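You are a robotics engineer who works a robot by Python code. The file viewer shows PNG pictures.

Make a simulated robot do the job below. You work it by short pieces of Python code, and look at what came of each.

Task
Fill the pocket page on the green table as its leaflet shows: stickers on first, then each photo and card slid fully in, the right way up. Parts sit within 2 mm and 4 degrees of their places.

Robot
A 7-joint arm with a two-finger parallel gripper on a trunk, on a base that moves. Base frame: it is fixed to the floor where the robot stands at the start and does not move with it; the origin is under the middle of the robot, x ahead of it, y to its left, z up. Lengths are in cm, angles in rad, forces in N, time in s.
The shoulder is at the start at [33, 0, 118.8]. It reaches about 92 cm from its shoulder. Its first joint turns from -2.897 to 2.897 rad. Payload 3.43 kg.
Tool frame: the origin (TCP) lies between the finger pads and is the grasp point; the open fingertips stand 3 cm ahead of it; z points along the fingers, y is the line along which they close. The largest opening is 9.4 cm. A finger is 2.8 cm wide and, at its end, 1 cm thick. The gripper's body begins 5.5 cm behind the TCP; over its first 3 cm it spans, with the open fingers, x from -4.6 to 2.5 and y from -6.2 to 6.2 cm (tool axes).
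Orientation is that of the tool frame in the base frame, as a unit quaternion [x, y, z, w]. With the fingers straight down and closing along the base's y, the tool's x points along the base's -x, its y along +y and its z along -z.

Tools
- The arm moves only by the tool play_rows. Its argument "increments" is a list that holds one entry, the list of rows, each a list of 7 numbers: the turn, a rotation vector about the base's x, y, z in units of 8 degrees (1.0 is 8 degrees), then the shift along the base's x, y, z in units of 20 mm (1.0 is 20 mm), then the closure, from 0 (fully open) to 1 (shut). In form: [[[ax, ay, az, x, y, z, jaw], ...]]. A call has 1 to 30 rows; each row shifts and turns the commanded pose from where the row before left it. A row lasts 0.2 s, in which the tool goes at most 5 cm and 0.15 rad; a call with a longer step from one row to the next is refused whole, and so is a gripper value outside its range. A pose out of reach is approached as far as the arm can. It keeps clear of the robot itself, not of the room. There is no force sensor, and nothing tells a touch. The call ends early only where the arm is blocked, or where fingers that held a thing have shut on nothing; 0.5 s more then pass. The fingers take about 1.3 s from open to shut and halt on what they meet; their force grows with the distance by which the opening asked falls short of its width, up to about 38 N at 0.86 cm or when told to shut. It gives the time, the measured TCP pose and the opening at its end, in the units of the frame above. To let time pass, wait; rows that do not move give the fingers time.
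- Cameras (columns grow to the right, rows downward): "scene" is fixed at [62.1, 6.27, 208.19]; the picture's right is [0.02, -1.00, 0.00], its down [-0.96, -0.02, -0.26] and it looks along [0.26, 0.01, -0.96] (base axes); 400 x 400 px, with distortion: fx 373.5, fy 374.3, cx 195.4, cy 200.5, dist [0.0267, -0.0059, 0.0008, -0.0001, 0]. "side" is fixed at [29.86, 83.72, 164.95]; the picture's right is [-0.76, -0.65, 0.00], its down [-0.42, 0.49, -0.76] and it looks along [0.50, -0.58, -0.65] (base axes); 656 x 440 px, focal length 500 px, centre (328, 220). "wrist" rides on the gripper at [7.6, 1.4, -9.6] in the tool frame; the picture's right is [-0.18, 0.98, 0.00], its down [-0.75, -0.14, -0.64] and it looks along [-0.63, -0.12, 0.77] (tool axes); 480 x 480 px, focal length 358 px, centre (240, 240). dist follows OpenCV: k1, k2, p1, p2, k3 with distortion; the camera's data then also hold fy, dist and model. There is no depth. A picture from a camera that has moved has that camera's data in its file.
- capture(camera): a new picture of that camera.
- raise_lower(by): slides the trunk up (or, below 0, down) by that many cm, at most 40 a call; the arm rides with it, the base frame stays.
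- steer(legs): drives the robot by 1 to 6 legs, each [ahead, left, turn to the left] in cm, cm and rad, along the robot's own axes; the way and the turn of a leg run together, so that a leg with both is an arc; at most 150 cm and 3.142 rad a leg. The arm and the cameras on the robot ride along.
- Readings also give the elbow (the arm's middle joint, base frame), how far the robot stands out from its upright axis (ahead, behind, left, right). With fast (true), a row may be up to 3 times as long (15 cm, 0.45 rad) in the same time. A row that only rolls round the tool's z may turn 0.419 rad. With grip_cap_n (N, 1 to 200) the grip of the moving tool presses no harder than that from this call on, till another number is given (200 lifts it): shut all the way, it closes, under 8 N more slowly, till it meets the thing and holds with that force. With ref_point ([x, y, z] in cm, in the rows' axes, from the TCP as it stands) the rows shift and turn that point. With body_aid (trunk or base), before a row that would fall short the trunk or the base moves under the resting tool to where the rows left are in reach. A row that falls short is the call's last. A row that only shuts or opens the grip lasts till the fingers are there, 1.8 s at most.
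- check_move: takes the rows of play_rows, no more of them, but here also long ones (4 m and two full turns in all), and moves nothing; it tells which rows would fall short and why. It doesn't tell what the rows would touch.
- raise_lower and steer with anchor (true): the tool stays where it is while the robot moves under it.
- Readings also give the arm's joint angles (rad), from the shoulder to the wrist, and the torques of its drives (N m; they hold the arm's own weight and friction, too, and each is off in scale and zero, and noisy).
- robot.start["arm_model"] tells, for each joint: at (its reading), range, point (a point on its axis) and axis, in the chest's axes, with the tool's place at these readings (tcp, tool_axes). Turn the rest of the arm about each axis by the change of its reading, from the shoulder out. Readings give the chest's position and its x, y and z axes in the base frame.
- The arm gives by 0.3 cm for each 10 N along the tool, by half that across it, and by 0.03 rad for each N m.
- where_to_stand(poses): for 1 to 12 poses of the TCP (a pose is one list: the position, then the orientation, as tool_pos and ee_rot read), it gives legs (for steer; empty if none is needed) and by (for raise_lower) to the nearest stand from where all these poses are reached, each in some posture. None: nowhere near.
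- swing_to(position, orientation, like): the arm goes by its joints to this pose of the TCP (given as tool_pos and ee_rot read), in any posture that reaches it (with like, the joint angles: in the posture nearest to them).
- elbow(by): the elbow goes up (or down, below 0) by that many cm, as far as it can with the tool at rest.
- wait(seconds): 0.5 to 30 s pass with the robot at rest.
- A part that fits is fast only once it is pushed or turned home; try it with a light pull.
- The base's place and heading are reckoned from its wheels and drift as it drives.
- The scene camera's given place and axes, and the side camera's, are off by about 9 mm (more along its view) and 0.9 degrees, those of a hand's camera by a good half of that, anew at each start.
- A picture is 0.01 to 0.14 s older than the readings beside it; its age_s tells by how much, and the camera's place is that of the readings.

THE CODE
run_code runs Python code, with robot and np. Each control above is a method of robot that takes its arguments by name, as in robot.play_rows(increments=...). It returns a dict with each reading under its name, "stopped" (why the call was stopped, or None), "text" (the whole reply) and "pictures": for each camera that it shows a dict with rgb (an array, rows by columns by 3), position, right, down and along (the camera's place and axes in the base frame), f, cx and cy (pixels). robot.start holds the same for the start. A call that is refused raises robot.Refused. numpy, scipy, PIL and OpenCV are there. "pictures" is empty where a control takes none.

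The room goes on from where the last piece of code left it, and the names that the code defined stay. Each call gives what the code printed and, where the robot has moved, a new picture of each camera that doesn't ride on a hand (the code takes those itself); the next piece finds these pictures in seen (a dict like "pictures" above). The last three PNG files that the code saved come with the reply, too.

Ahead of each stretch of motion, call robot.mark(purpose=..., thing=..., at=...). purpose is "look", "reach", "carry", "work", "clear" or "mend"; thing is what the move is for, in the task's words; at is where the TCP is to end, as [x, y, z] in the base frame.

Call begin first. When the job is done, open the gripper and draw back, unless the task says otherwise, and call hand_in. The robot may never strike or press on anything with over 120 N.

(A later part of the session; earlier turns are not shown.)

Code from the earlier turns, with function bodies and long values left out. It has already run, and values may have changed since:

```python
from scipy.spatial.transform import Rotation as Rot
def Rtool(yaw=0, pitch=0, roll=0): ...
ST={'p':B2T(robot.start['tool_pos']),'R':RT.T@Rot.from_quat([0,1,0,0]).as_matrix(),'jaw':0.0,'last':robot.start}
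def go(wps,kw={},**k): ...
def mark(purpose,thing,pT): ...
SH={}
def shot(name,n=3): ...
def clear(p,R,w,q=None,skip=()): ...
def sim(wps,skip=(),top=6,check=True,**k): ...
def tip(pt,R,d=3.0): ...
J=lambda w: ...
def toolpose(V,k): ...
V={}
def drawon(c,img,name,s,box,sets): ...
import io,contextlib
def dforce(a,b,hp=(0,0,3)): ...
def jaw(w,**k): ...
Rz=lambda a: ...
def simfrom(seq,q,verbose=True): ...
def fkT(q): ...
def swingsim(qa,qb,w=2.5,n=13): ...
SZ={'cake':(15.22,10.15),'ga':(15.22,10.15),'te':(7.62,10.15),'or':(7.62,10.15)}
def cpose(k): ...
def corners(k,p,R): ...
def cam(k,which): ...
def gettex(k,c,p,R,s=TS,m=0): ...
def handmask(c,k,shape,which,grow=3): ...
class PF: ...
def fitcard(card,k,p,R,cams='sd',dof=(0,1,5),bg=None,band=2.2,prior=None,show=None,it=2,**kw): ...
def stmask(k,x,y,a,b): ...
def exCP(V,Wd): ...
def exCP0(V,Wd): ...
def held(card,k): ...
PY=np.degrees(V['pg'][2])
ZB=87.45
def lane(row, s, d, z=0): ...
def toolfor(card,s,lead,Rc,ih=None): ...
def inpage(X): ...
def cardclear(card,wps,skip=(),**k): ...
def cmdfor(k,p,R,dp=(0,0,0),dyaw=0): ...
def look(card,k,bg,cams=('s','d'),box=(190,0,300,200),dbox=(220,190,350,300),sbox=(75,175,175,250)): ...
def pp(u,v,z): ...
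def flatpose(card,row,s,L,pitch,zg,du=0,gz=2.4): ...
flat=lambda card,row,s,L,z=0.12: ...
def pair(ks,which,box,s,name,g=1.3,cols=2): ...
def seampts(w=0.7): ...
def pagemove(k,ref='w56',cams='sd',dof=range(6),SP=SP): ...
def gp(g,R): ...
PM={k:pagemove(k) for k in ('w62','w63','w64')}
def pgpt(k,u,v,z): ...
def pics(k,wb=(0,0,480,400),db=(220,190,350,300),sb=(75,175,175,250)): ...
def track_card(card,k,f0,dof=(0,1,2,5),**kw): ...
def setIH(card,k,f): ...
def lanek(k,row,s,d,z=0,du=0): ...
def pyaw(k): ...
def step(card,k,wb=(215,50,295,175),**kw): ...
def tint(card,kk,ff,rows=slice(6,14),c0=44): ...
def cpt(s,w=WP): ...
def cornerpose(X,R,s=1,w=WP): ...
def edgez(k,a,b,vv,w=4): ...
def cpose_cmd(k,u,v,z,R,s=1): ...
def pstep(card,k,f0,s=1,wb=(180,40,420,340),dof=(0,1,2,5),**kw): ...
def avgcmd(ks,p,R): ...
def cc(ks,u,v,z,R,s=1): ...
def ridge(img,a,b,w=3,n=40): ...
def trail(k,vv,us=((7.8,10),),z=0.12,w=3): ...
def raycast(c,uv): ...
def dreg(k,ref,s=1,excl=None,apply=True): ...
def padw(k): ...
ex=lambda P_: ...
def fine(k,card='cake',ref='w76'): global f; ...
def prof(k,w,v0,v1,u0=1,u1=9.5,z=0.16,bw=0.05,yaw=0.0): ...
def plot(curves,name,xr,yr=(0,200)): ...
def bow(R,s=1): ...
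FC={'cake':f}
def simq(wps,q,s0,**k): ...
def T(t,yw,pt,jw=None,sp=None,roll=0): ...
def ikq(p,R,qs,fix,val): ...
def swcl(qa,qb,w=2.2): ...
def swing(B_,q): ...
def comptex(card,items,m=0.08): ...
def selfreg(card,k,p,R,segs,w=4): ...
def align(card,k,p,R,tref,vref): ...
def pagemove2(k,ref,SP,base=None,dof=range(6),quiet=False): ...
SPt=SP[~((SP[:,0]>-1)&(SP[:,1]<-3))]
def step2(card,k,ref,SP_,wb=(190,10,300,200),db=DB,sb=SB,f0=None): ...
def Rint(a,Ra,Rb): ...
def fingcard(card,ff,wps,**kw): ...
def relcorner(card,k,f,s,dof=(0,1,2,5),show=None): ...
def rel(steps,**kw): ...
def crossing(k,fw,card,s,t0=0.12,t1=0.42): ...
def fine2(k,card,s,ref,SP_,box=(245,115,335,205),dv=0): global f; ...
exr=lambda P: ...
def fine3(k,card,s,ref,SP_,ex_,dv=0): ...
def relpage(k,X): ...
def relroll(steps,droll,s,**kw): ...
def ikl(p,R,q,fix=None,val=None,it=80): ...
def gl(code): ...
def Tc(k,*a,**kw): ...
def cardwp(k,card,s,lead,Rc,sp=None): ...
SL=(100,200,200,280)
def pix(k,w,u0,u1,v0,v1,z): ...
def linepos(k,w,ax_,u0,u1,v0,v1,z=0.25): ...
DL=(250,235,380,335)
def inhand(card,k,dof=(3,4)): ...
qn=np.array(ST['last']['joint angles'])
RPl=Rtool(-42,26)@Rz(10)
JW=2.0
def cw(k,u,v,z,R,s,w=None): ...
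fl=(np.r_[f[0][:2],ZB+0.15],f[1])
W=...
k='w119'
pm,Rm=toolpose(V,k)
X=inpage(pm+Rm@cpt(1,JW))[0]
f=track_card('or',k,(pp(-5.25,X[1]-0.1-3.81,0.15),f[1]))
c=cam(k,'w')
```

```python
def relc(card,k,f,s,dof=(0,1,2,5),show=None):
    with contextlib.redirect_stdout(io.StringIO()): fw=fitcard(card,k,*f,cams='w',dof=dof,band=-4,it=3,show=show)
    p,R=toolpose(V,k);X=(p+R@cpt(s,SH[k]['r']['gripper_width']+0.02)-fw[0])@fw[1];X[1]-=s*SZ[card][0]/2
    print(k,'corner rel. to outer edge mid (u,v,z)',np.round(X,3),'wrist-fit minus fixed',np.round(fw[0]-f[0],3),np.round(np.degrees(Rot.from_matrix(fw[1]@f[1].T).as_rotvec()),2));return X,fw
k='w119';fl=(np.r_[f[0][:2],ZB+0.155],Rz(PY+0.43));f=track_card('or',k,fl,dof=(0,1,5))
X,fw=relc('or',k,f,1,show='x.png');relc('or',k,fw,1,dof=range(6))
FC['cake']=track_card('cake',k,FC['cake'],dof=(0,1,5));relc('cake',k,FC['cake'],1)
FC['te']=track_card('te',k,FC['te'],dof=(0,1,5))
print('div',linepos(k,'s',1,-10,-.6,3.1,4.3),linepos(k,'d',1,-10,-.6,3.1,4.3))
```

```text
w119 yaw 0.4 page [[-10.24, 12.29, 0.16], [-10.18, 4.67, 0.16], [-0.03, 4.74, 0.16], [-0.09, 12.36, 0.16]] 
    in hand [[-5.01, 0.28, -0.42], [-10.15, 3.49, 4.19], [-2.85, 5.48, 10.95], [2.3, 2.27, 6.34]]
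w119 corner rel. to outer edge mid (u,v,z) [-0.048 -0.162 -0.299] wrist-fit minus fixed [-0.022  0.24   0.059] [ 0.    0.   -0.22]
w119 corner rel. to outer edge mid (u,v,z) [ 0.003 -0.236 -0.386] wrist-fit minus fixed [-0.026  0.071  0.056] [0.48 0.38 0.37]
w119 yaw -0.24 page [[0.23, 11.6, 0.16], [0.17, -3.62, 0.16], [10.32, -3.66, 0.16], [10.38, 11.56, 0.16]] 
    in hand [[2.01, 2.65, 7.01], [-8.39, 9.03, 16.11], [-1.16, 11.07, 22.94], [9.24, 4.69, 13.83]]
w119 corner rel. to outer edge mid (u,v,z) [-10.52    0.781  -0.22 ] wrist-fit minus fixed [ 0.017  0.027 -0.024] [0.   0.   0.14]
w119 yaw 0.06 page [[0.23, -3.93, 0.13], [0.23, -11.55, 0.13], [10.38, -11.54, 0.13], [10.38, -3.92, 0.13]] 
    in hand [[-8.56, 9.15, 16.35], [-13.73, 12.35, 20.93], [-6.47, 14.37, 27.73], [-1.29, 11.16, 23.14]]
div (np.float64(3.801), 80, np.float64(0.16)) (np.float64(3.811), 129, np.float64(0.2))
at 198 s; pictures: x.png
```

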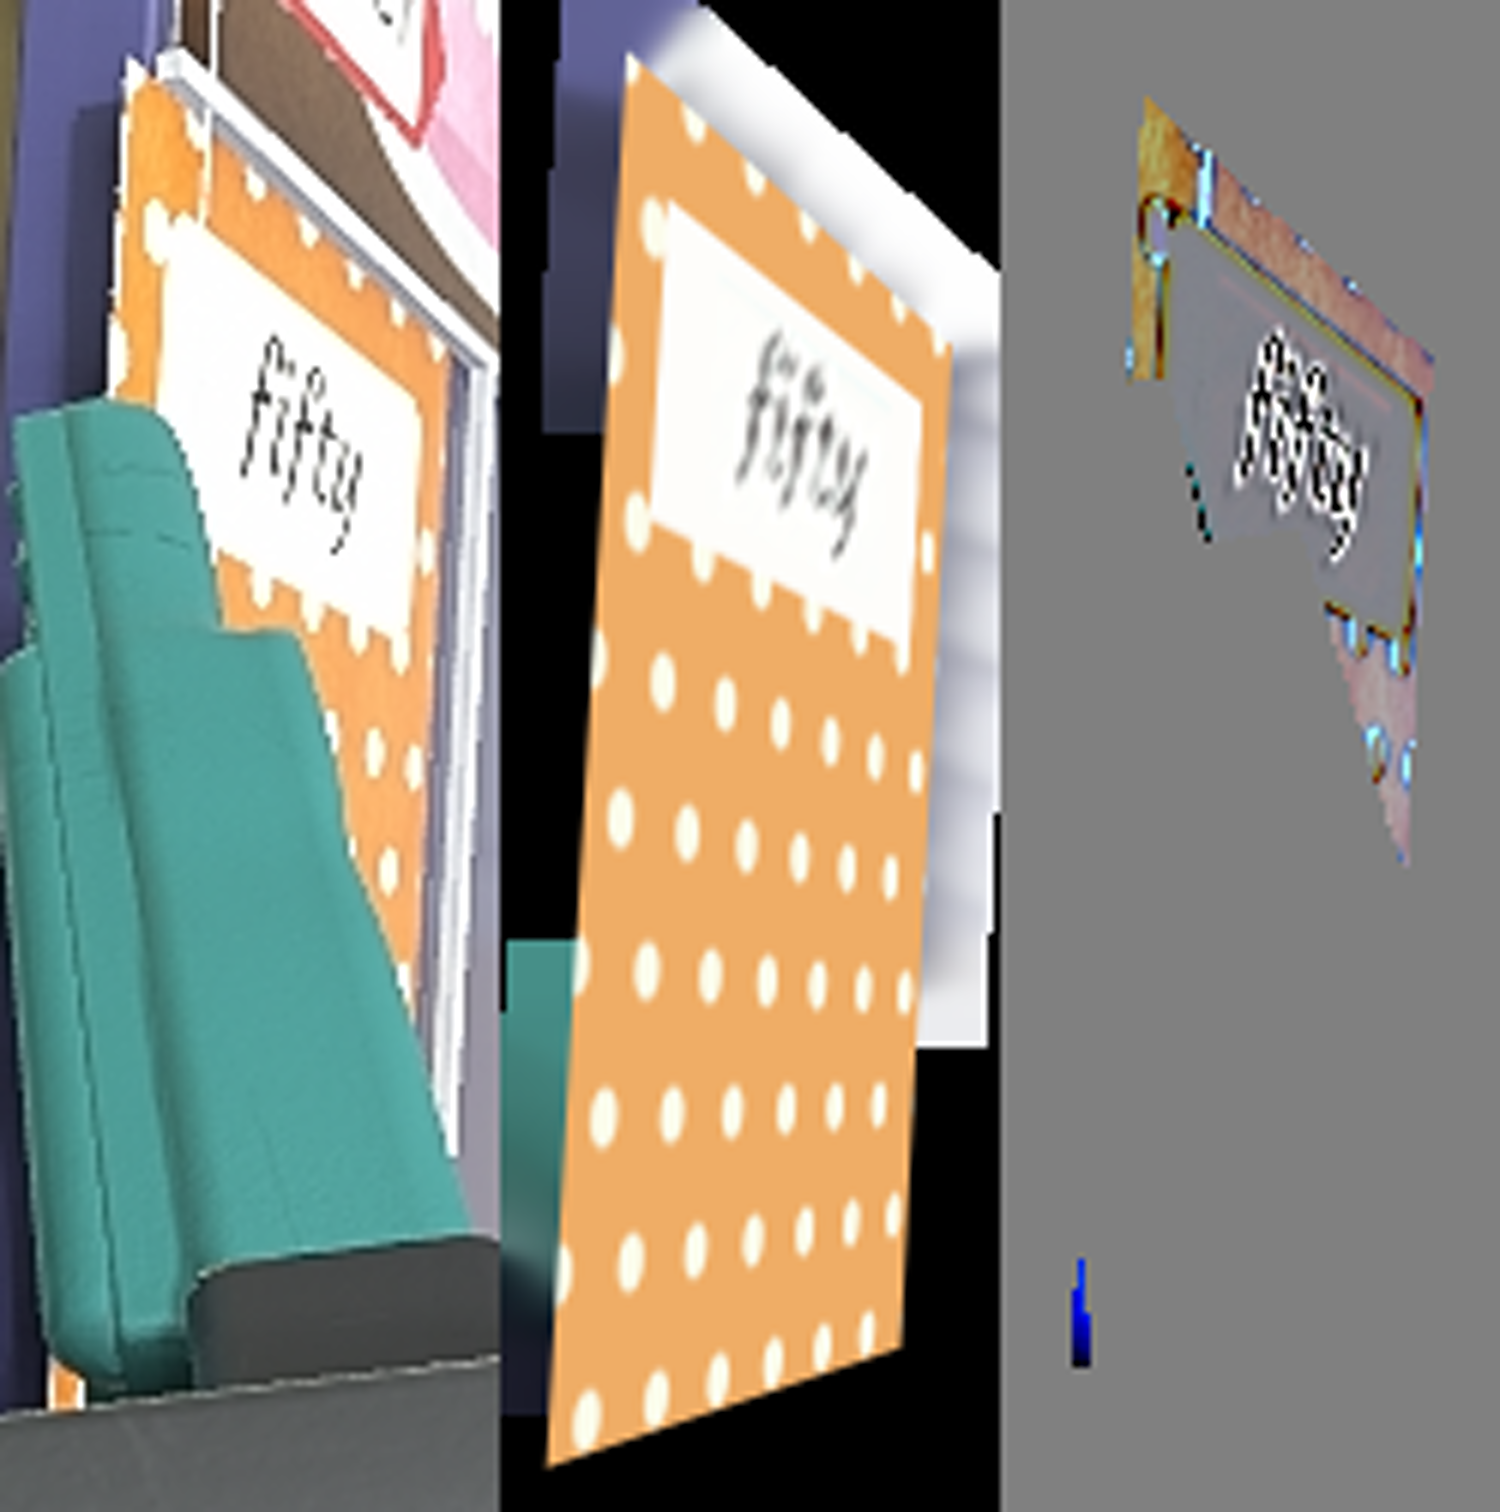

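```python
rel([(0,-0.15,0.04),(0,-0.18,0.035),(0,-0.18,0),(0,-0.16,0),(0,-0.15,0),(0,-0.14,0),(0,-0.1,0)])
def endshot(k,card,s,ref,dv,db,sb):
    global f
    shot(k,6);PM[k]=pagemove2(k,'w89',SPt,PM['w89'],dof=(0,1,5))
    pm,Rm=toolpose(V,k);X=inpage(pm+Rm@cpt(s,JW))[0];print('corner',X,'force',dforce(ref,k))
    f=track_card(card,k,(f[0]+[0,dv,0],f[1]),dof=(0,1,5));relc(card,k,f,s);pics(k,(100,0,430,330),db,sb)
endshot('w120','or',1,'w119',-0.8,(250,200,380,300),SL)
for c_ in ('te','cake'): FC[c_]=track_card(c_,'w120',FC[c_],dof=(0,1,5))
print('div',linepos('w120','s',1,-10,-.6,3.1,4.3),linepos('w120','d',1,-10,-.6,3.1,4.3))
```

```text
t 199.4 stopped None meas [81.351  5.586 88.16 ] err [-0.1    0.471  0.098] rot err deg [ 0.139 -0.289  0.543] w 1.97
   q [1.346, -0.463, -1.929, 2.016, 1.894, 1.255, -0.703] tau [2.94, -8.18, -1.73, 7.5, -1.3, -0.31, -0.16] chest [33.03, 0.08, 118.8] base [0.0, 0.21, 0.002]
w120 page t [ 0.034 -0.02   0.   ] rot [0.    0.    0.056] dz BL,FL,FR,BR [0. 0. 0. 0.]
corner [-5.296 11.838  0.067] force [-0.062  6.496  0.481]
w120 yaw 0.29 page [[-10.22, 11.81, 0.16], [-10.19, 4.19, 0.16], [-0.04, 4.24, 0.16], [-0.07, 11.86, 0.16]] 
    in hand [[-4.88, 0.09, -0.37], [-10.08, 3.3, 4.2], [-2.83, 5.33, 11.01], [2.36, 2.13, 6.45]]
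w120 corner rel. to outer edge mid (u,v,z) [-0.057 -0.162 -0.164] wrist-fit minus fixed [-0.09   0.165  0.072] [0.   0.   0.03]
w120 yaw 0.06 page [[0.23, -3.93, 0.13], [0.23, -11.55, 0.13], [10.38, -11.54, 0.13], [10.38, -3.92, 0.13]] 
    in hand [[-8.25, 8.8, 16.06], [-13.46, 12.0, 20.6], [-6.24, 14.05, 27.44], [-1.03, 10.85, 22.9]]
w120 yaw -0.23 page [[0.23, 11.6, 0.16], [0.17, -3.62, 0.16], [10.32, -3.66, 0.16], [10.38, 11.56, 0.16]] 
    in hand [[2.4, 2.3, 6.81], [-8.07, 8.68, 15.83], [-0.89, 10.76, 22.69], [9.58, 4.38, 13.67]]
div (np.float64(3.736), 54, np.float64(0.13)) (np.float64(3.775), 112, np.float64(0.18))
at 199 s; pictures: scene, side, w.png, d.png, s.png
```

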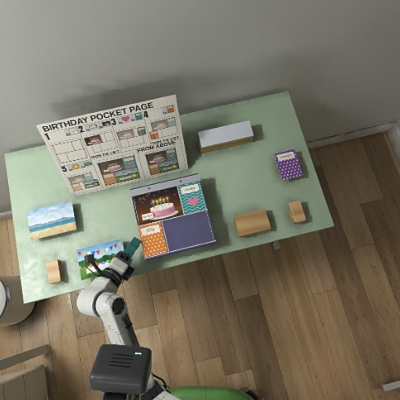

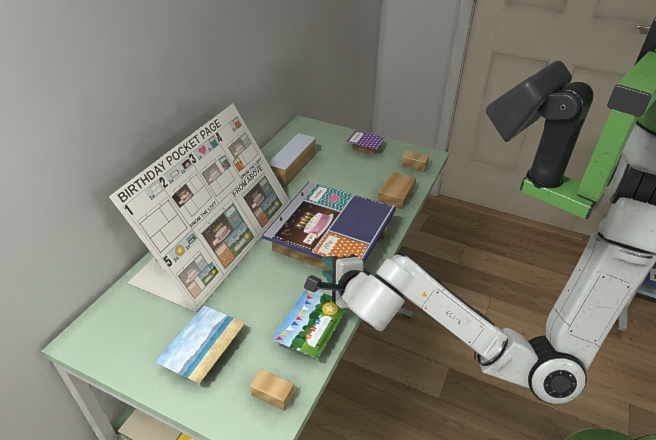

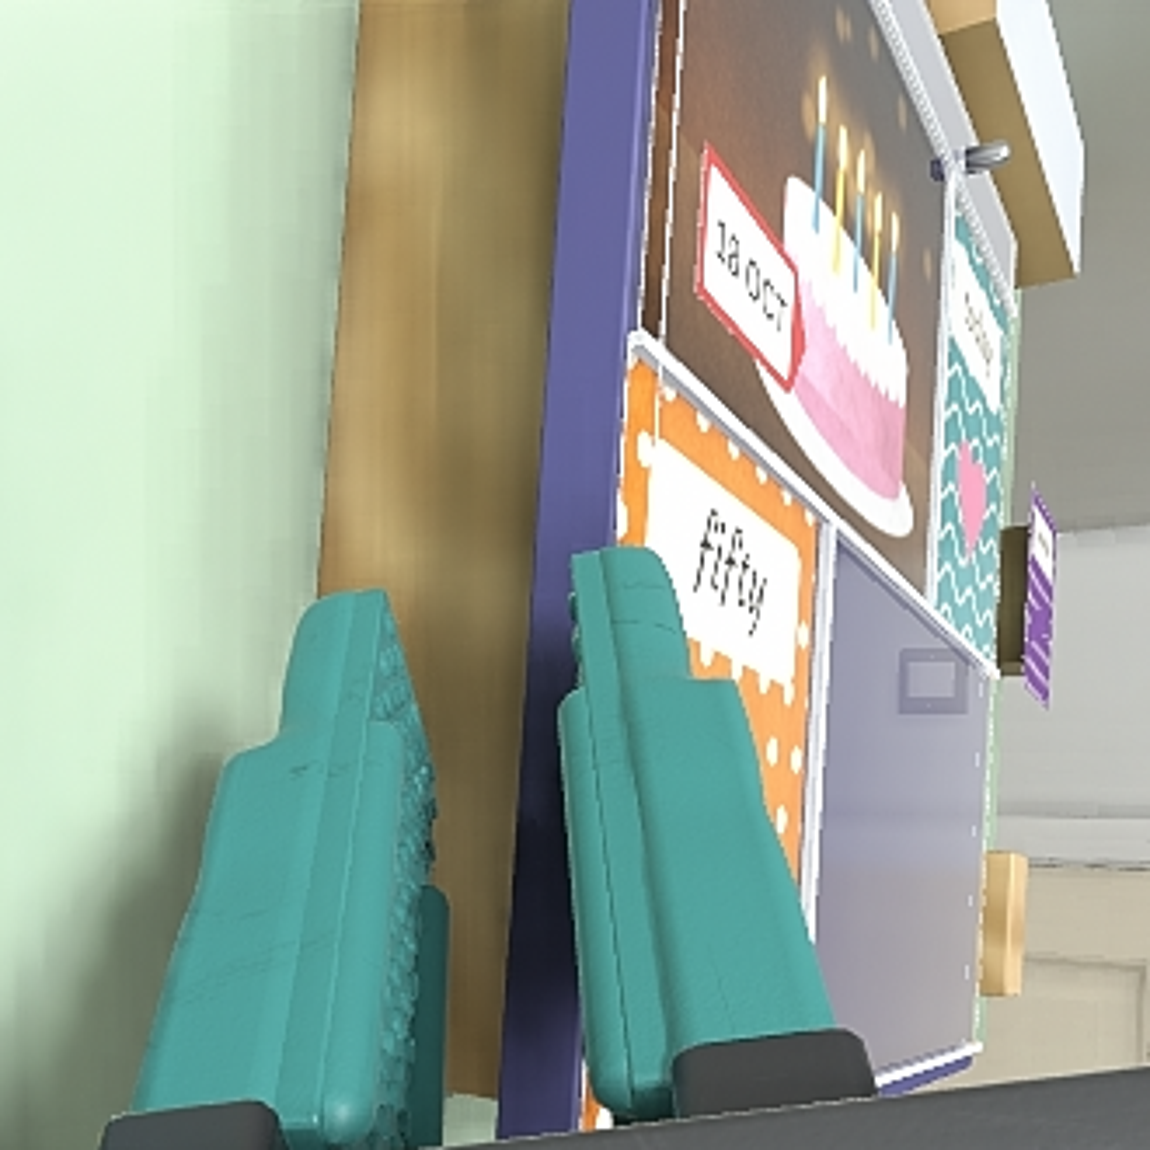

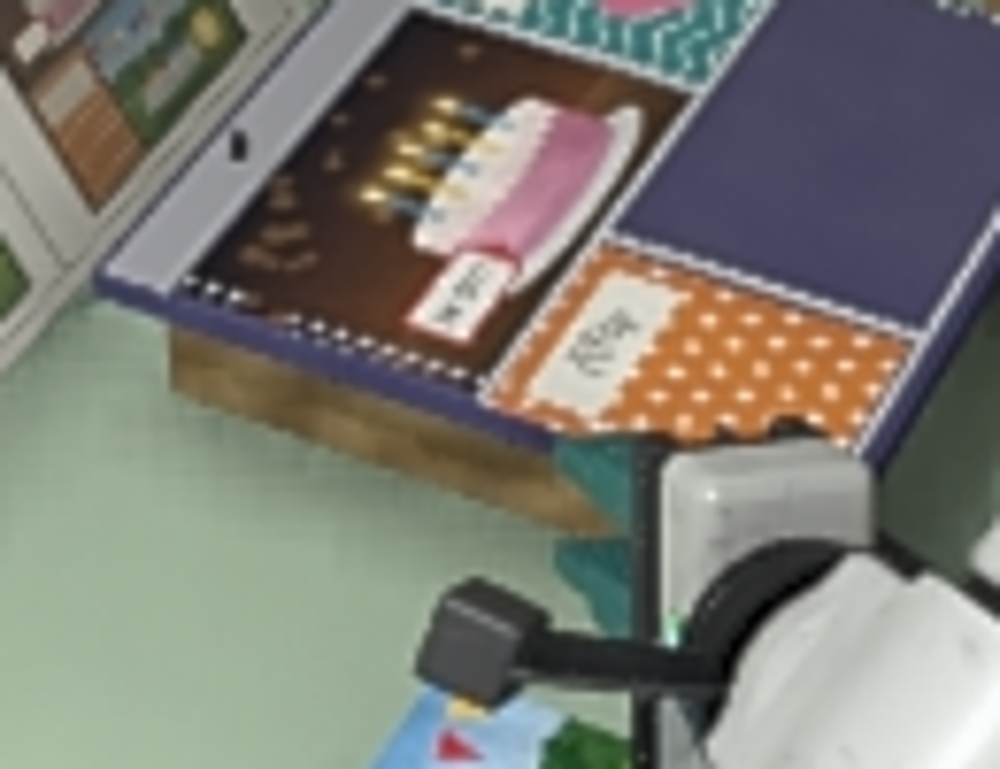

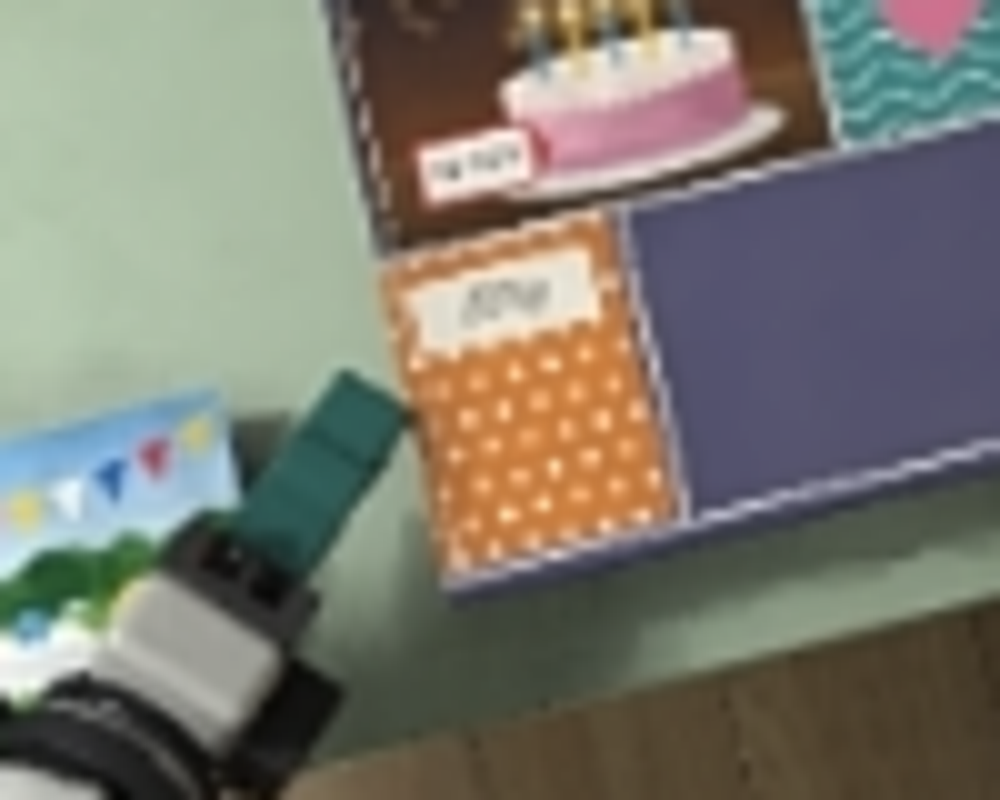

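```python
rel([(0.15,0.02,-0.02),(0.15,0.02,-0.02),(0.15,0,0),(0.12,0,0)])
endshot('w121','or',1,'w119',-0.2,(250,200,380,300),SL)
for c_ in ('te','cake'): FC[c_]=track_card(c_,'w121',FC[c_],dof=(0,1,5))
```

```text
t 200.4 stopped None meas [81.87   5.134 88.18 ] err [-0.15  -0.023  0.158] rot err deg [-0.164  0.096  0.06 ] w 2.03
   q [1.377, -0.468, -1.95, 2.007, 1.894, 1.258, -0.71] tau [0.94, -10.85, -3.84, 4.91, 0.18, -0.57, -0.08] chest [33.02, 0.03, 118.74] base [0.0, 0.19, 0.002]
w121 page t [ 0.003 -0.054  0.   ] rot [0.    0.    0.424] dz BL,FL,FR,BR [0. 0. 0. 0.]
corner [-4.869 11.423  0.115] force [-2.445  0.872  3.136]
w121 yaw 0.49 page [[-10.31, 11.37, 0.16], [-10.24, 3.75, 0.16], [-0.09, 3.83, 0.16], [-0.16, 11.45, 0.16]] 
    in hand [[-5.32, -0.05, -0.63], [-10.44, 3.15, 4.01], [-3.1, 5.19, 10.72], [2.02, 1.98, 6.08]]
w121 corner rel. to outer edge mid (u,v,z) [ 0.489 -0.349 -0.14 ] wrist-fit minus fixed [-0.126  0.348  0.123] [ 0.    0.   -0.07]
w121 yaw 0.41 page [[0.27, -4.02, 0.13], [0.33, -11.64, 0.13], [10.48, -11.57, 0.13], [10.42, -3.95, 0.13]] 
    in hand [[-8.18, 8.53, 15.71], [-13.32, 11.73, 20.34], [-5.99, 13.78, 27.06], [-0.85, 10.58, 22.43]]
w121 yaw -0.04 page [[0.2, 11.52, 0.16], [0.18, -3.7, 0.16], [10.33, -3.71, 0.16], [10.35, 11.51, 0.16]] 
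    in hand [[2.33, 2.03, 6.27], [-8.02, 8.4, 15.44], [-0.75, 10.48, 22.21], [9.6, 4.11, 13.04]]
at 200 s; pictures: scene, side, w.png, d.png, s.png
```

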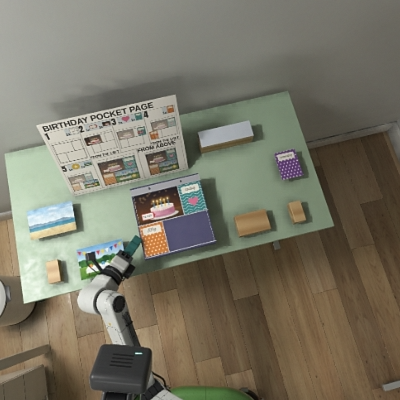

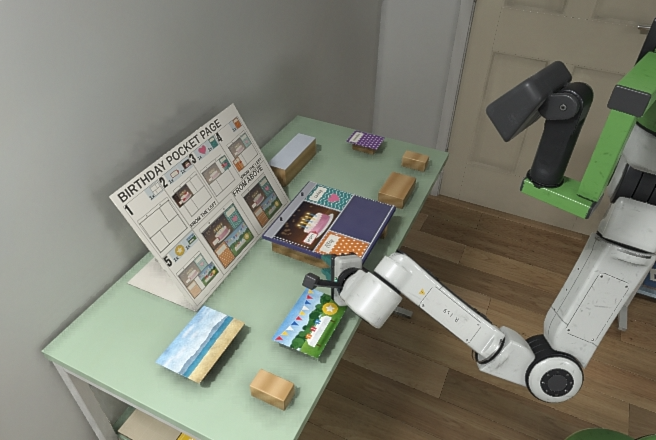

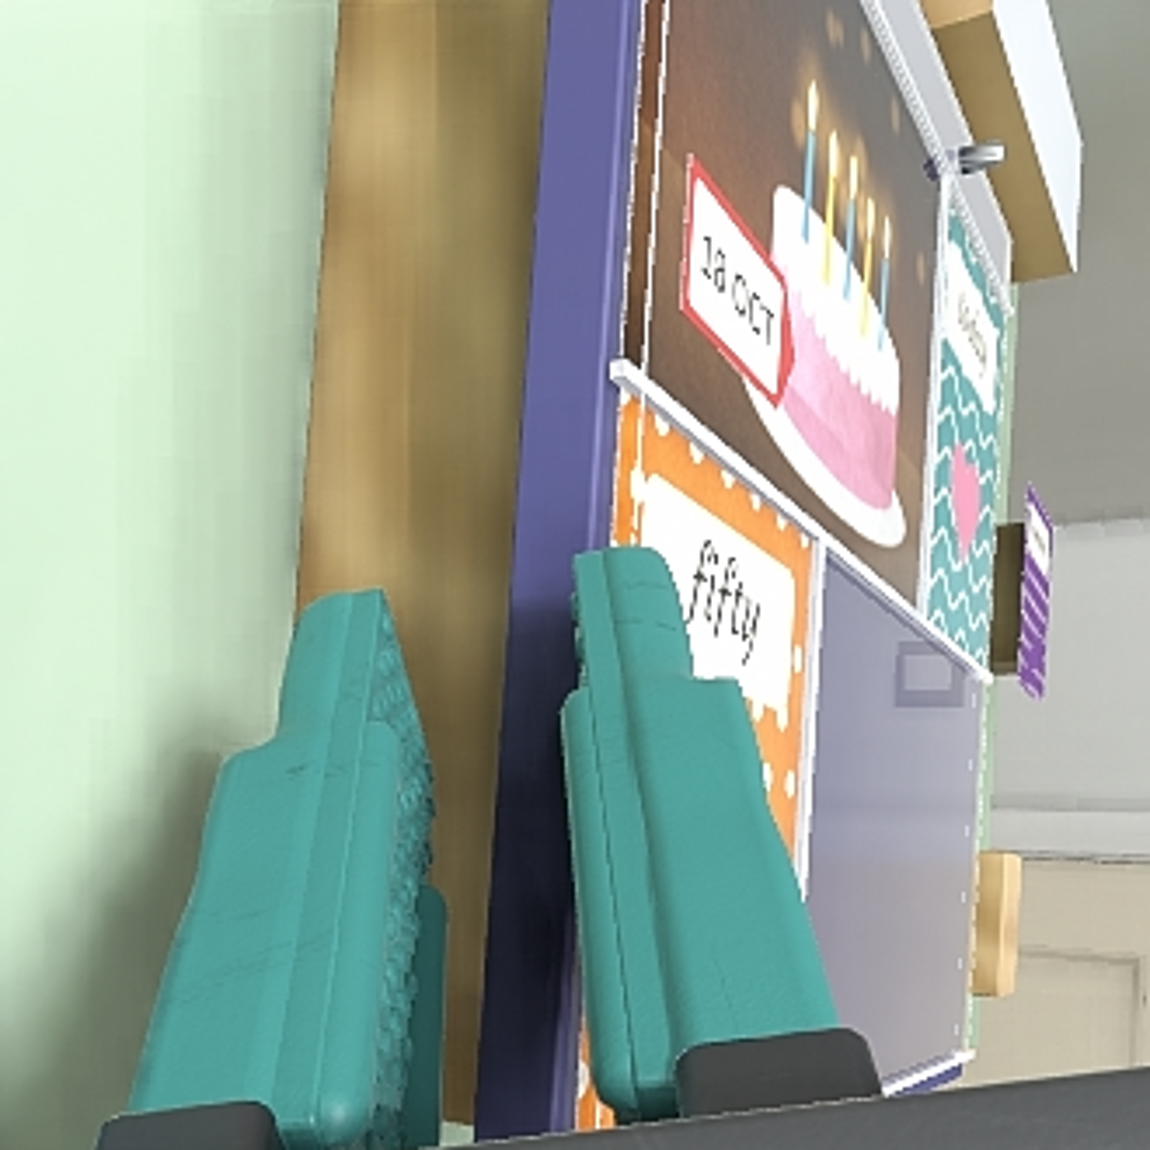

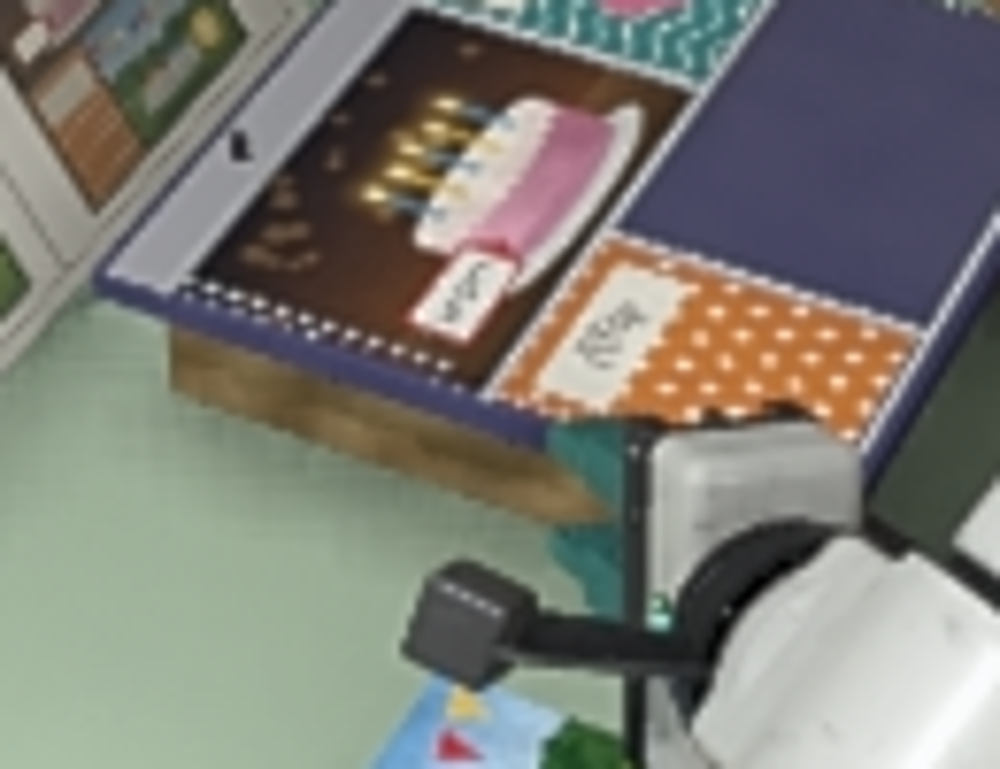

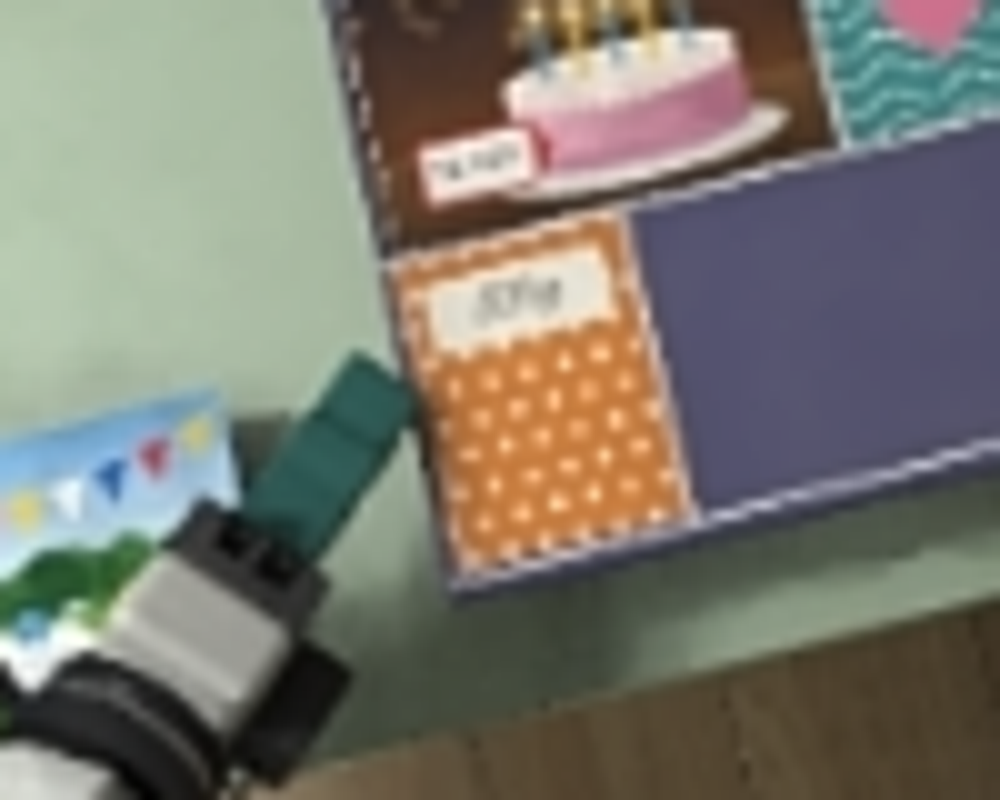

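```python
FC['or']=f
fg0=(cpose('ga')[0]+[0.05,-0.12,0],cpose('ga')[1]);Cg=corners('ga',*fg0)[1];print(Cg,np.degrees(V['ga'][2]))
qn=np.array(ST['last']['joint angles']);tipnow=ST['p']+3*ST['R'][:,2];print(tipnow)
for yw in (35,40,45):
    axg=Rz(yw)[:,0];G_=T(Cg+1.45*axg,yw,0)
    for q3 in (-1.0,-1.3,-1.6):
        qg,e=ikl(G_[0],G_[1],[0.85,-0.58,-1.32,1.93,0.82,-0.75,0.25],2,q3)
        B_=T(Cg-3.0*axg+[0,0,3.2],yw,9);qb,e2=ikl(B_[0],B_[1],qg)
        o_=[]
        for d_ in ([-2,2.5,3.5],[-4,2.5,3],[-6,3,2.5]):
            RA=Rtool(-38,20)@Rz(5);qa,e3=ikl(tip(tipnow+d_,RA),RA,qn);o_.append(round(swcl(qa,qb,2.3),1))
        print(yw,np.round(qg,2),round(e,2),sorted((round(float(v),1),k_) for k_,v in clear(G_[0],G_[1],2.2,qg,('garden',)).items())[:3],np.round(fkT(qg)[2][3]),'\n    ',np.round(qb,2),round(e2,2),o_)
```

```text
[75.91   8.791 83.472] 0.18576915229191915
[84.027  3.36  86.702]
35 [ 1.19 -0.8  -0.97  2.19  0.94 -1.33  0.07] 1.6 [(0.9, ('flo', 'table')), (2.2, ('rail', 'table')), (2.4, ('motor', 'table'))] [32. 17. 91.] 
     [ 1.12 -0.84 -0.94  2.42  0.72 -1.45  0.24] 0.0 [np.float64(1.6), np.float64(1.6), np.float64(1.6)]
35 [ 1.2  -0.69 -1.15  2.18  0.94 -1.24  0.2 ] 8.46 [(0.9, ('flo', 'table')), (2.2, ('rail', 'table')), (2.4, ('motor', 'table'))] [33. 14. 89.] 
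     [ 1.03 -0.77 -0.93  2.42  0.73 -1.38  0.31] 0.0 [np.float64(1.9), np.float64(1.9), np.float64(2.0)]
35 [ 1.19 -0.45 -1.39  2.15  0.95 -1.02  0.4 ] 13.52 [(0.9, ('flo', 'table')), (2.2, ('rail', 'table')), (2.4, ('motor', 'table'))] [34.  7. 85.] 
     [ 0.86 -0.67 -0.89  2.43  0.74 -1.25  0.42] 0.0 [np.float64(2.5), np.float64(2.4), np.float64(2.6)]
40 [ 1.21 -0.75 -0.98  2.17  0.96 -1.42  0.1 ] 0.96 [(0.9, ('flo', 'table')), (1.7, ('rail', 'table')), (1.8, ('motor', 'table'))] [33. 15. 90.] 
     [ 1.15 -0.76 -0.97  2.4   0.77 -1.54  0.28] 0.0 [np.float64(1.5), np.float64(1.5), np.float64(1.6)]
40 [ 1.29 -0.69 -1.16  2.15  0.95 -1.41  0.19] 6.87 [(0.9, ('flo', 'table')), (1.7, ('rail', 'table')), (1.8, ('motor', 'table'))] [35. 14. 89.] 
     [ 1.13 -0.75 -0.97  2.4   0.77 -1.53  0.29] 0.0 [np.float64(1.5), np.float64(1.6), np.float64(1.6)]
40 [ 1.25 -0.4  -1.41  2.11  0.99 -1.11  0.4 ] 11.64 [(0.9, ('flo', 'table')), (1.7, ('rail', 'table')), (1.8, ('motor', 'table'))] [35.  6. 84.] 
     [ 0.92 -0.61 -0.9   2.41  0.8  -1.36  0.43] 0.0 [np.float64(2.2), np.float64(2.2), np.float64(2.3)]
45 [ 1.31 -0.76 -1.    2.14  0.95 -1.57  0.08] 0.06 [(0.9, ('flo', 'table')), (1.1, ('rail', 'table')), (1.4, ('motor', 'table'))] [35. 15. 90.] 
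     [ 1.26 -0.75 -1.02  2.37  0.79 -1.69  0.27] 0.0 [np.float64(1.1), np.float64(1.1), np.float64(1.1)]
45 [ 1.37 -0.68 -1.17  2.12  0.97 -1.54  0.19] 5.69 [(0.9, ('flo', 'table')), (1.1, ('rail', 'table')), (1.4, ('motor', 'table'))] [37. 13. 89.] 
     [ 1.22 -0.72 -1.01  2.37  0.81 -1.65  0.3 ] 0.0 [np.float64(1.3), np.float64(1.3), np.float64(1.3)]
45 [ 1.23 -0.24 -1.45  2.08  1.12 -1.08  0.46] 10.43 [(0.9, ('flo', 'table')), (1.1, ('rail', 'table')), (1.4, ('motor', 'table'))] [35. -0. 83.] 
     [ 0.91 -0.52 -0.9   2.38  0.88 -1.42  0.47] 0.0 [np.float64(2.0), np.float64(2.0), np.float64(2.1)]
at 200 s; pictures: none, as the robot has not moved
```

```python
yw=38;axg=Rz(yw)[:,0];G_=T(Cg+1.45*axg,yw,0)
def swcl2(qa,qb,w=2.3,n=30):
    return min((round(float(v),1),k_,i) for i,q in enumerate(np.linspace(qa,qb,n)) for k_,v in clear(*fkT(q)[:2],w,q).items())
RA=Rtool(-38,20)@Rz(5);qa,e3=ikl(tip(tipnow+[-3.5,2.5,3],RA),RA,qn)
for q2 in (-0.7,-0.5,-0.3):
    qg,e=ikl(G_[0],G_[1],[0.95,-0.58,-0.9,2.17,0.96,-1.2,0.25],1,q2);print(np.round(qg,2),round(e,2),np.round(fkT(qg)[2][3]))
    for d_,pt,y2 in ((-3*axg+[0,0,3.2],9,38),(-5*axg+[0,0,3.2],9,38),(-4*axg+[0,0,5],12,38),(-4*axg+[-1,1,4],9,28),(-4*axg+[-1,1.5,5],12,20)):
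        B_=T(Cg+d_,y2,pt);qb,e2=ikl(B_[0],B_[1],qg);print('   ',np.round(d_,1),pt,y2,np.round(qb,2),swcl2(qa,qb))
```

```text
[ 1.09 -0.7  -0.94  2.18  0.98 -1.29  0.13] 0.0 [30. 14. 89.]
    [-2.4 -1.8  3.2] 9 38 [ 1.04 -0.72 -0.94  2.41  0.76 -1.43  0.34] (1.8, ('flo', 'board'), 27)
    [-3.9 -3.1  3.2] 9 38 [ 1.02 -0.73 -0.87  2.45  0.81 -1.47  0.33] (1.9, ('flo', 'board'), 27)
    [-3.2 -2.5  5. ] 12 38 [ 1.04 -0.72 -0.99  2.49  0.67 -1.48  0.42] (2.6, ('flo', 'board'), 1)
    [-4.2 -1.5  4. ] 9 28 [ 0.99 -0.92 -0.89  2.49  0.67 -1.28  0.24] (2.6, ('flo', 'board'), 1)
    [-4.2 -1.   5. ] 12 20 [ 0.99 -1.07 -0.96  2.52  0.49 -1.14  0.2 ] (2.7, ('flo', 'board'), 1)
[ 0.75 -0.5  -0.84  2.18  1.04 -1.02  0.29] 0.0 [26.  6. 85.]
    [-2.4 -1.8  3.2] 9 38 [ 0.71 -0.55 -0.82  2.42  0.78 -1.2   0.52] (2.4, ('flo', 'board'), 1)
    [-3.9 -3.1  3.2] 9 38 [ 0.69 -0.57 -0.74  2.45  0.83 -1.24  0.5 ] (2.4, ('flo', 'board'), 1)
    [-3.2 -2.5  5. ] 12 38 [ 0.71 -0.54 -0.86  2.49  0.68 -1.27  0.62] (2.5, ('flo', 'board'), 1)
    [-4.2 -1.5  4. ] 9 28 [ 0.71 -0.75 -0.85  2.48  0.63 -1.06  0.46] (2.5, ('flo', 'board'), 1)
    [-4.2 -1.   5. ] 12 20 [ 0.77 -0.89 -0.97  2.5   0.39 -0.95  0.48] (2.7, ('flo', 'board'), 1)
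[-0.31 -0.3  -0.17  2.18  0.97 -0.55  0.62] 0.0 [24. -8. 82.]
    [-2.4 -1.8  3.2] 9 38 [-0.26 -0.37 -0.2   2.4   0.67 -0.8   0.91] (2.3, ('flo', 'board'), 1)
    [-3.9 -3.1  3.2] 9 38 [-0.27 -0.42 -0.16  2.44  0.72 -0.81  0.87] (2.3, ('flo', 'board'), 1)
    [-3.2 -2.5  5. ] 12 38 [-0.25 -0.36 -0.22  2.48  0.58 -0.91  1.  ] (2.3, ('flo', 'board'), 1)
    [-4.2 -1.5  4. ] 9 28 [-0.1  -0.48 -0.48  2.43  0.3  -0.65  1.08] (2.4, ('flo', 'board'), 1)
    [-4.2 -1.   5. ] 12 20 [ 0.11 -0.53 -0.76  2.41 -0.06 -0.65  1.26] (2.5, ('flo', 'board'), 1)
at 200 s; pictures: none, as the robot has not moved
```

```python
qg,e=ikl(G_[0],G_[1],[0.95,-0.58,-0.9,2.17,0.96,-1.2,0.25],1,-0.55)
B_=T(Cg-3.2*axg+[0,0,4.2],36,10);qb,e2=ikl(B_[0],B_[1],qg)
RA=Rtool(-38,19)@Rz(4);A_=(tip(tipnow+[-3.5,3.3,3.6],RA),RA);qa,e3=ikl(*A_,qn);print(np.round(qa,2),np.round(qb,2),swcl2(qa,qb));swingsim(qa,qb,2.3)
Rg_=G_[1]
simfrom([('B',B_[0],B_[1]),('G',G_[0],Rg_),('up',G_[0]+[0,0,7],Rg_),('mid',G_[0]+[1,-22,8],Rg_),('over',G_[0]+[1.5,-43,7],Rg_),('land',G_[0]+[1.7,-45,4.2],Rg_),('in',G_[0]+[1.7,-32.5,4.2],Rg_),('push',*cornerpose(pp(-5.2,-14.9,-.1),Rtool(42,26)@Rz(-10),-1,2)),('end',*cornerpose(pp(-5.2,-11.5,-.1),Rtool(42,26)@Rz(-10),-1,2))],qb)
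W=[(ST['p']+[-0.1,0.7,0.3],ST['R'],None,0.6),(A_[0],A_[1],J(2.35))];sim(W,v=2.5)
```

```text
[ 1.23 -0.38 -2.    2.1   1.81  1.31 -0.78] [ 0.81 -0.62 -0.89  2.45  0.71 -1.25  0.51] (3.2, ('flo', 'board'), 27)
0.0 [78.3  8.4 91.3] dev 0.0 [ 0.75 -0.58 -0.33] ('flo', 'board') 3.7 elbow [34.  7. 85.]
0.08 [80.   6.  94.9] dev 4.7 [ 0.79 -0.59 -0.14] ('flo', 'board') 4.7 elbow [34.  7. 85.]
0.17 [81.   4.1 98.4] dev 8.7 [ 0.82 -0.58  0.04] ('rail', 'board') 6.9 elbow [33.  8. 85.]
0.25 [ 81.4   2.8 101.4] dev 12.0 [ 0.82 -0.53  0.21] ('body', 'board') 7.9 elbow [33.  8. 85.]
0.33 [ 81.4   2.1 103.8] dev 14.3 [ 0.82 -0.45  0.35] ('body', 'board') 8.6 elbow [32.  8. 86.]
0.42 [ 81.1   2.1 105.3] dev 15.6 [ 0.83 -0.33  0.46] ('body', 'board') 8.9 elbow [31.  9. 86.]
0.5 [ 80.7   2.6 105.8] dev 15.9 [ 0.83 -0.19  0.52] ('body', 'board') 9.0 elbow [31.  9. 86.]
0.58 [ 80.2   3.4 105.3] dev 15.0 [ 0.85 -0.03  0.52] ('body', 'board') 8.7 elbow [30.  9. 86.]
0.67 [ 79.4   4.4 103.6] dev 13.0 [0.87 0.13 0.48] ('body', 'board') 8.1 elbow [29. 10. 86.]
0.75 [ 78.3   5.2 100.8] dev 10.0 [0.89 0.28 0.37] ('body', 'board') 7.0 elbow [28. 10. 86.]
0.83 [76.7  5.7 97.1] dev 6.6 [0.89 0.41 0.22] ('rail', 'board') 5.0 elbow [27. 10. 87.]
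0.92 [74.3  5.7 92.8] dev 3.2 [0.86 0.51 0.03] ('flo', 'board') 3.6 elbow [26. 10. 87.]
1.0 [71.   5.1 88.2] dev 0.0 [ 0.8   0.58 -0.17] ('flo', 'board') 4.1 elbow [25. 10. 87.]
B         [ 0.81 -0.62 -0.89  2.45  0.71 -1.25  0.51] 0.0
G         [ 0.85 -0.55 -0.88  2.18  1.03 -1.09  0.25] err 0.0 dq 0.11 ('rail', 'table') 1.9 elbow [24. 15. 86.]
up        [ 0.88 -0.55 -1.01  2.35  0.86 -1.13  0.46] err 0.0 dq 0.07 ('motor', 'board') 4.7 elbow [24. 16. 86.]
mid       [ 1.1  -0.13 -0.76  2.26  1.33 -1.37  0.6 ] err 0.0 dq 0.06 ('rail', 'board') 4.0 elbow [34.  3. 82.]
over      [ 1.18  0.35 -0.62  1.75  1.72 -1.43  0.47] err 0.0 dq 0.08 ('rail', 'cake') 4.9 elbow [ 41. -13.  85.]
land      [ 1.16  0.39 -0.61  1.62  1.76 -1.44  0.36] err 0.0 dq 0.07 ('rail', 'table') 3.1 elbow [ 42. -15.  86.]
in        [ 1.16  0.09 -0.68  1.97  1.55 -1.4   0.47] err 0.0 dq 0.08 ('rail', 'table') 3.1 elbow [38. -5. 82.]
push      [ 1.02  0.41 -0.79  1.9   1.26 -1.45  0.58] err 0.0 dq 0.06 ('rail', 'cake') 2.9 elbow [ 44. -13.  86.]
end       [ 1.    0.35 -0.82  1.97  1.2  -1.44  0.62] err 0.0 dq 0.04 ('rail', 'cake') 3.0 elbow [ 44. -11.  85.]
5 rows; end q [ 1.23 -0.38 -2.    2.1   1.81  1.3  -0.78] ik err 0.0
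   [(('fup', 'board'), (-0.16, 0)), (('flo', 'board'), (0.99, 0)), (('rail', 'garden'), (2.61, 0)), (('flo', 'garden'), (2.94, 1)), (('fup', 'pedestal'), (3.09, 0)), (('body', 'garden'), (3.69, 0))]
5 rows: every row is in reach
at 200 s; pictures: scene, side
```

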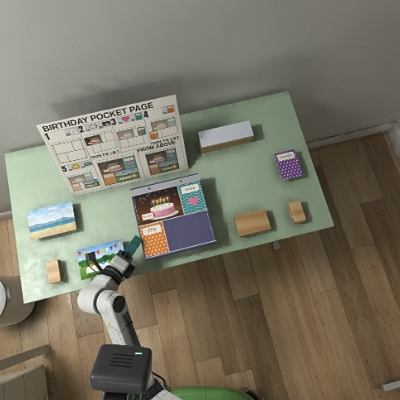

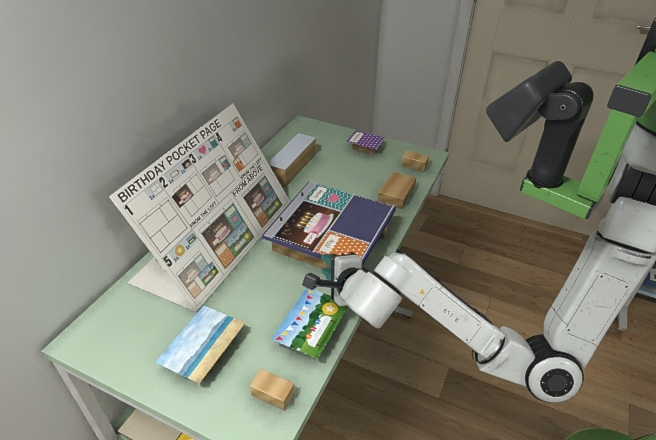

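```python
mark('clear','orange card',A_[0]);go(W,v=2.5)
k='w122';shot(k,6)
for c_ in ('or','te','cake'): FC[c_]=track_card(c_,k,FC[c_],dof=(0,1,5))
qa=np.array(ST['last']['joint angles']);print(swcl2(qa,qb))
pics(k,db=(240,170,400,310),sb=(120,160,240,270))
```

```text
t 201.8 stopped None meas [78.142  8.499 91.19 ] err [-0.15   0.093 -0.089] rot err deg [ 0.006 -0.065  0.111] w 2.29
   q [1.223, -0.382, -1.997, 2.096, 1.805, 1.306, -0.777] tau [0.78, -9.9, -4.04, 5.37, -0.34, -0.71, -0.16] chest [33.04, 0.05, 118.8] base [0.0, 0.2, 0.002]
w122 yaw -0.08 page [[-10.26, 11.64, 0.16], [-10.27, 4.02, 0.16], [-0.12, 4.01, 0.16], [-0.11, 11.63, 0.16]] 
    in hand [[-5.5, -1.88, 4.47], [-11.38, 0.06, 8.9], [-4.96, 2.21, 16.47], [0.92, 0.27, 12.03]]
w122 yaw -0.11 page [[0.21, -3.85, 0.13], [0.2, -11.47, 0.13], [10.35, -11.49, 0.13], [10.36, -3.87, 0.13]] 
    in hand [[-10.81, 4.27, 21.31], [-16.69, 6.21, 25.74], [-10.28, 8.37, 33.31], [-4.39, 6.43, 28.87]]
w122 yaw -0.43 page [[0.24, 11.69, 0.16], [0.12, -3.53, 0.16], [10.27, -3.6, 0.16], [10.39, 11.62, 0.16]] 
    in hand [[1.19, 0.34, 12.25], [-10.61, 4.19, 21.04], [-4.24, 6.37, 28.64], [7.56, 2.51, 19.84]]
(3.2, ('flo', 'board'), 27)
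at 202 s; pictures: scene, side, w.png, d.png, s.png
```

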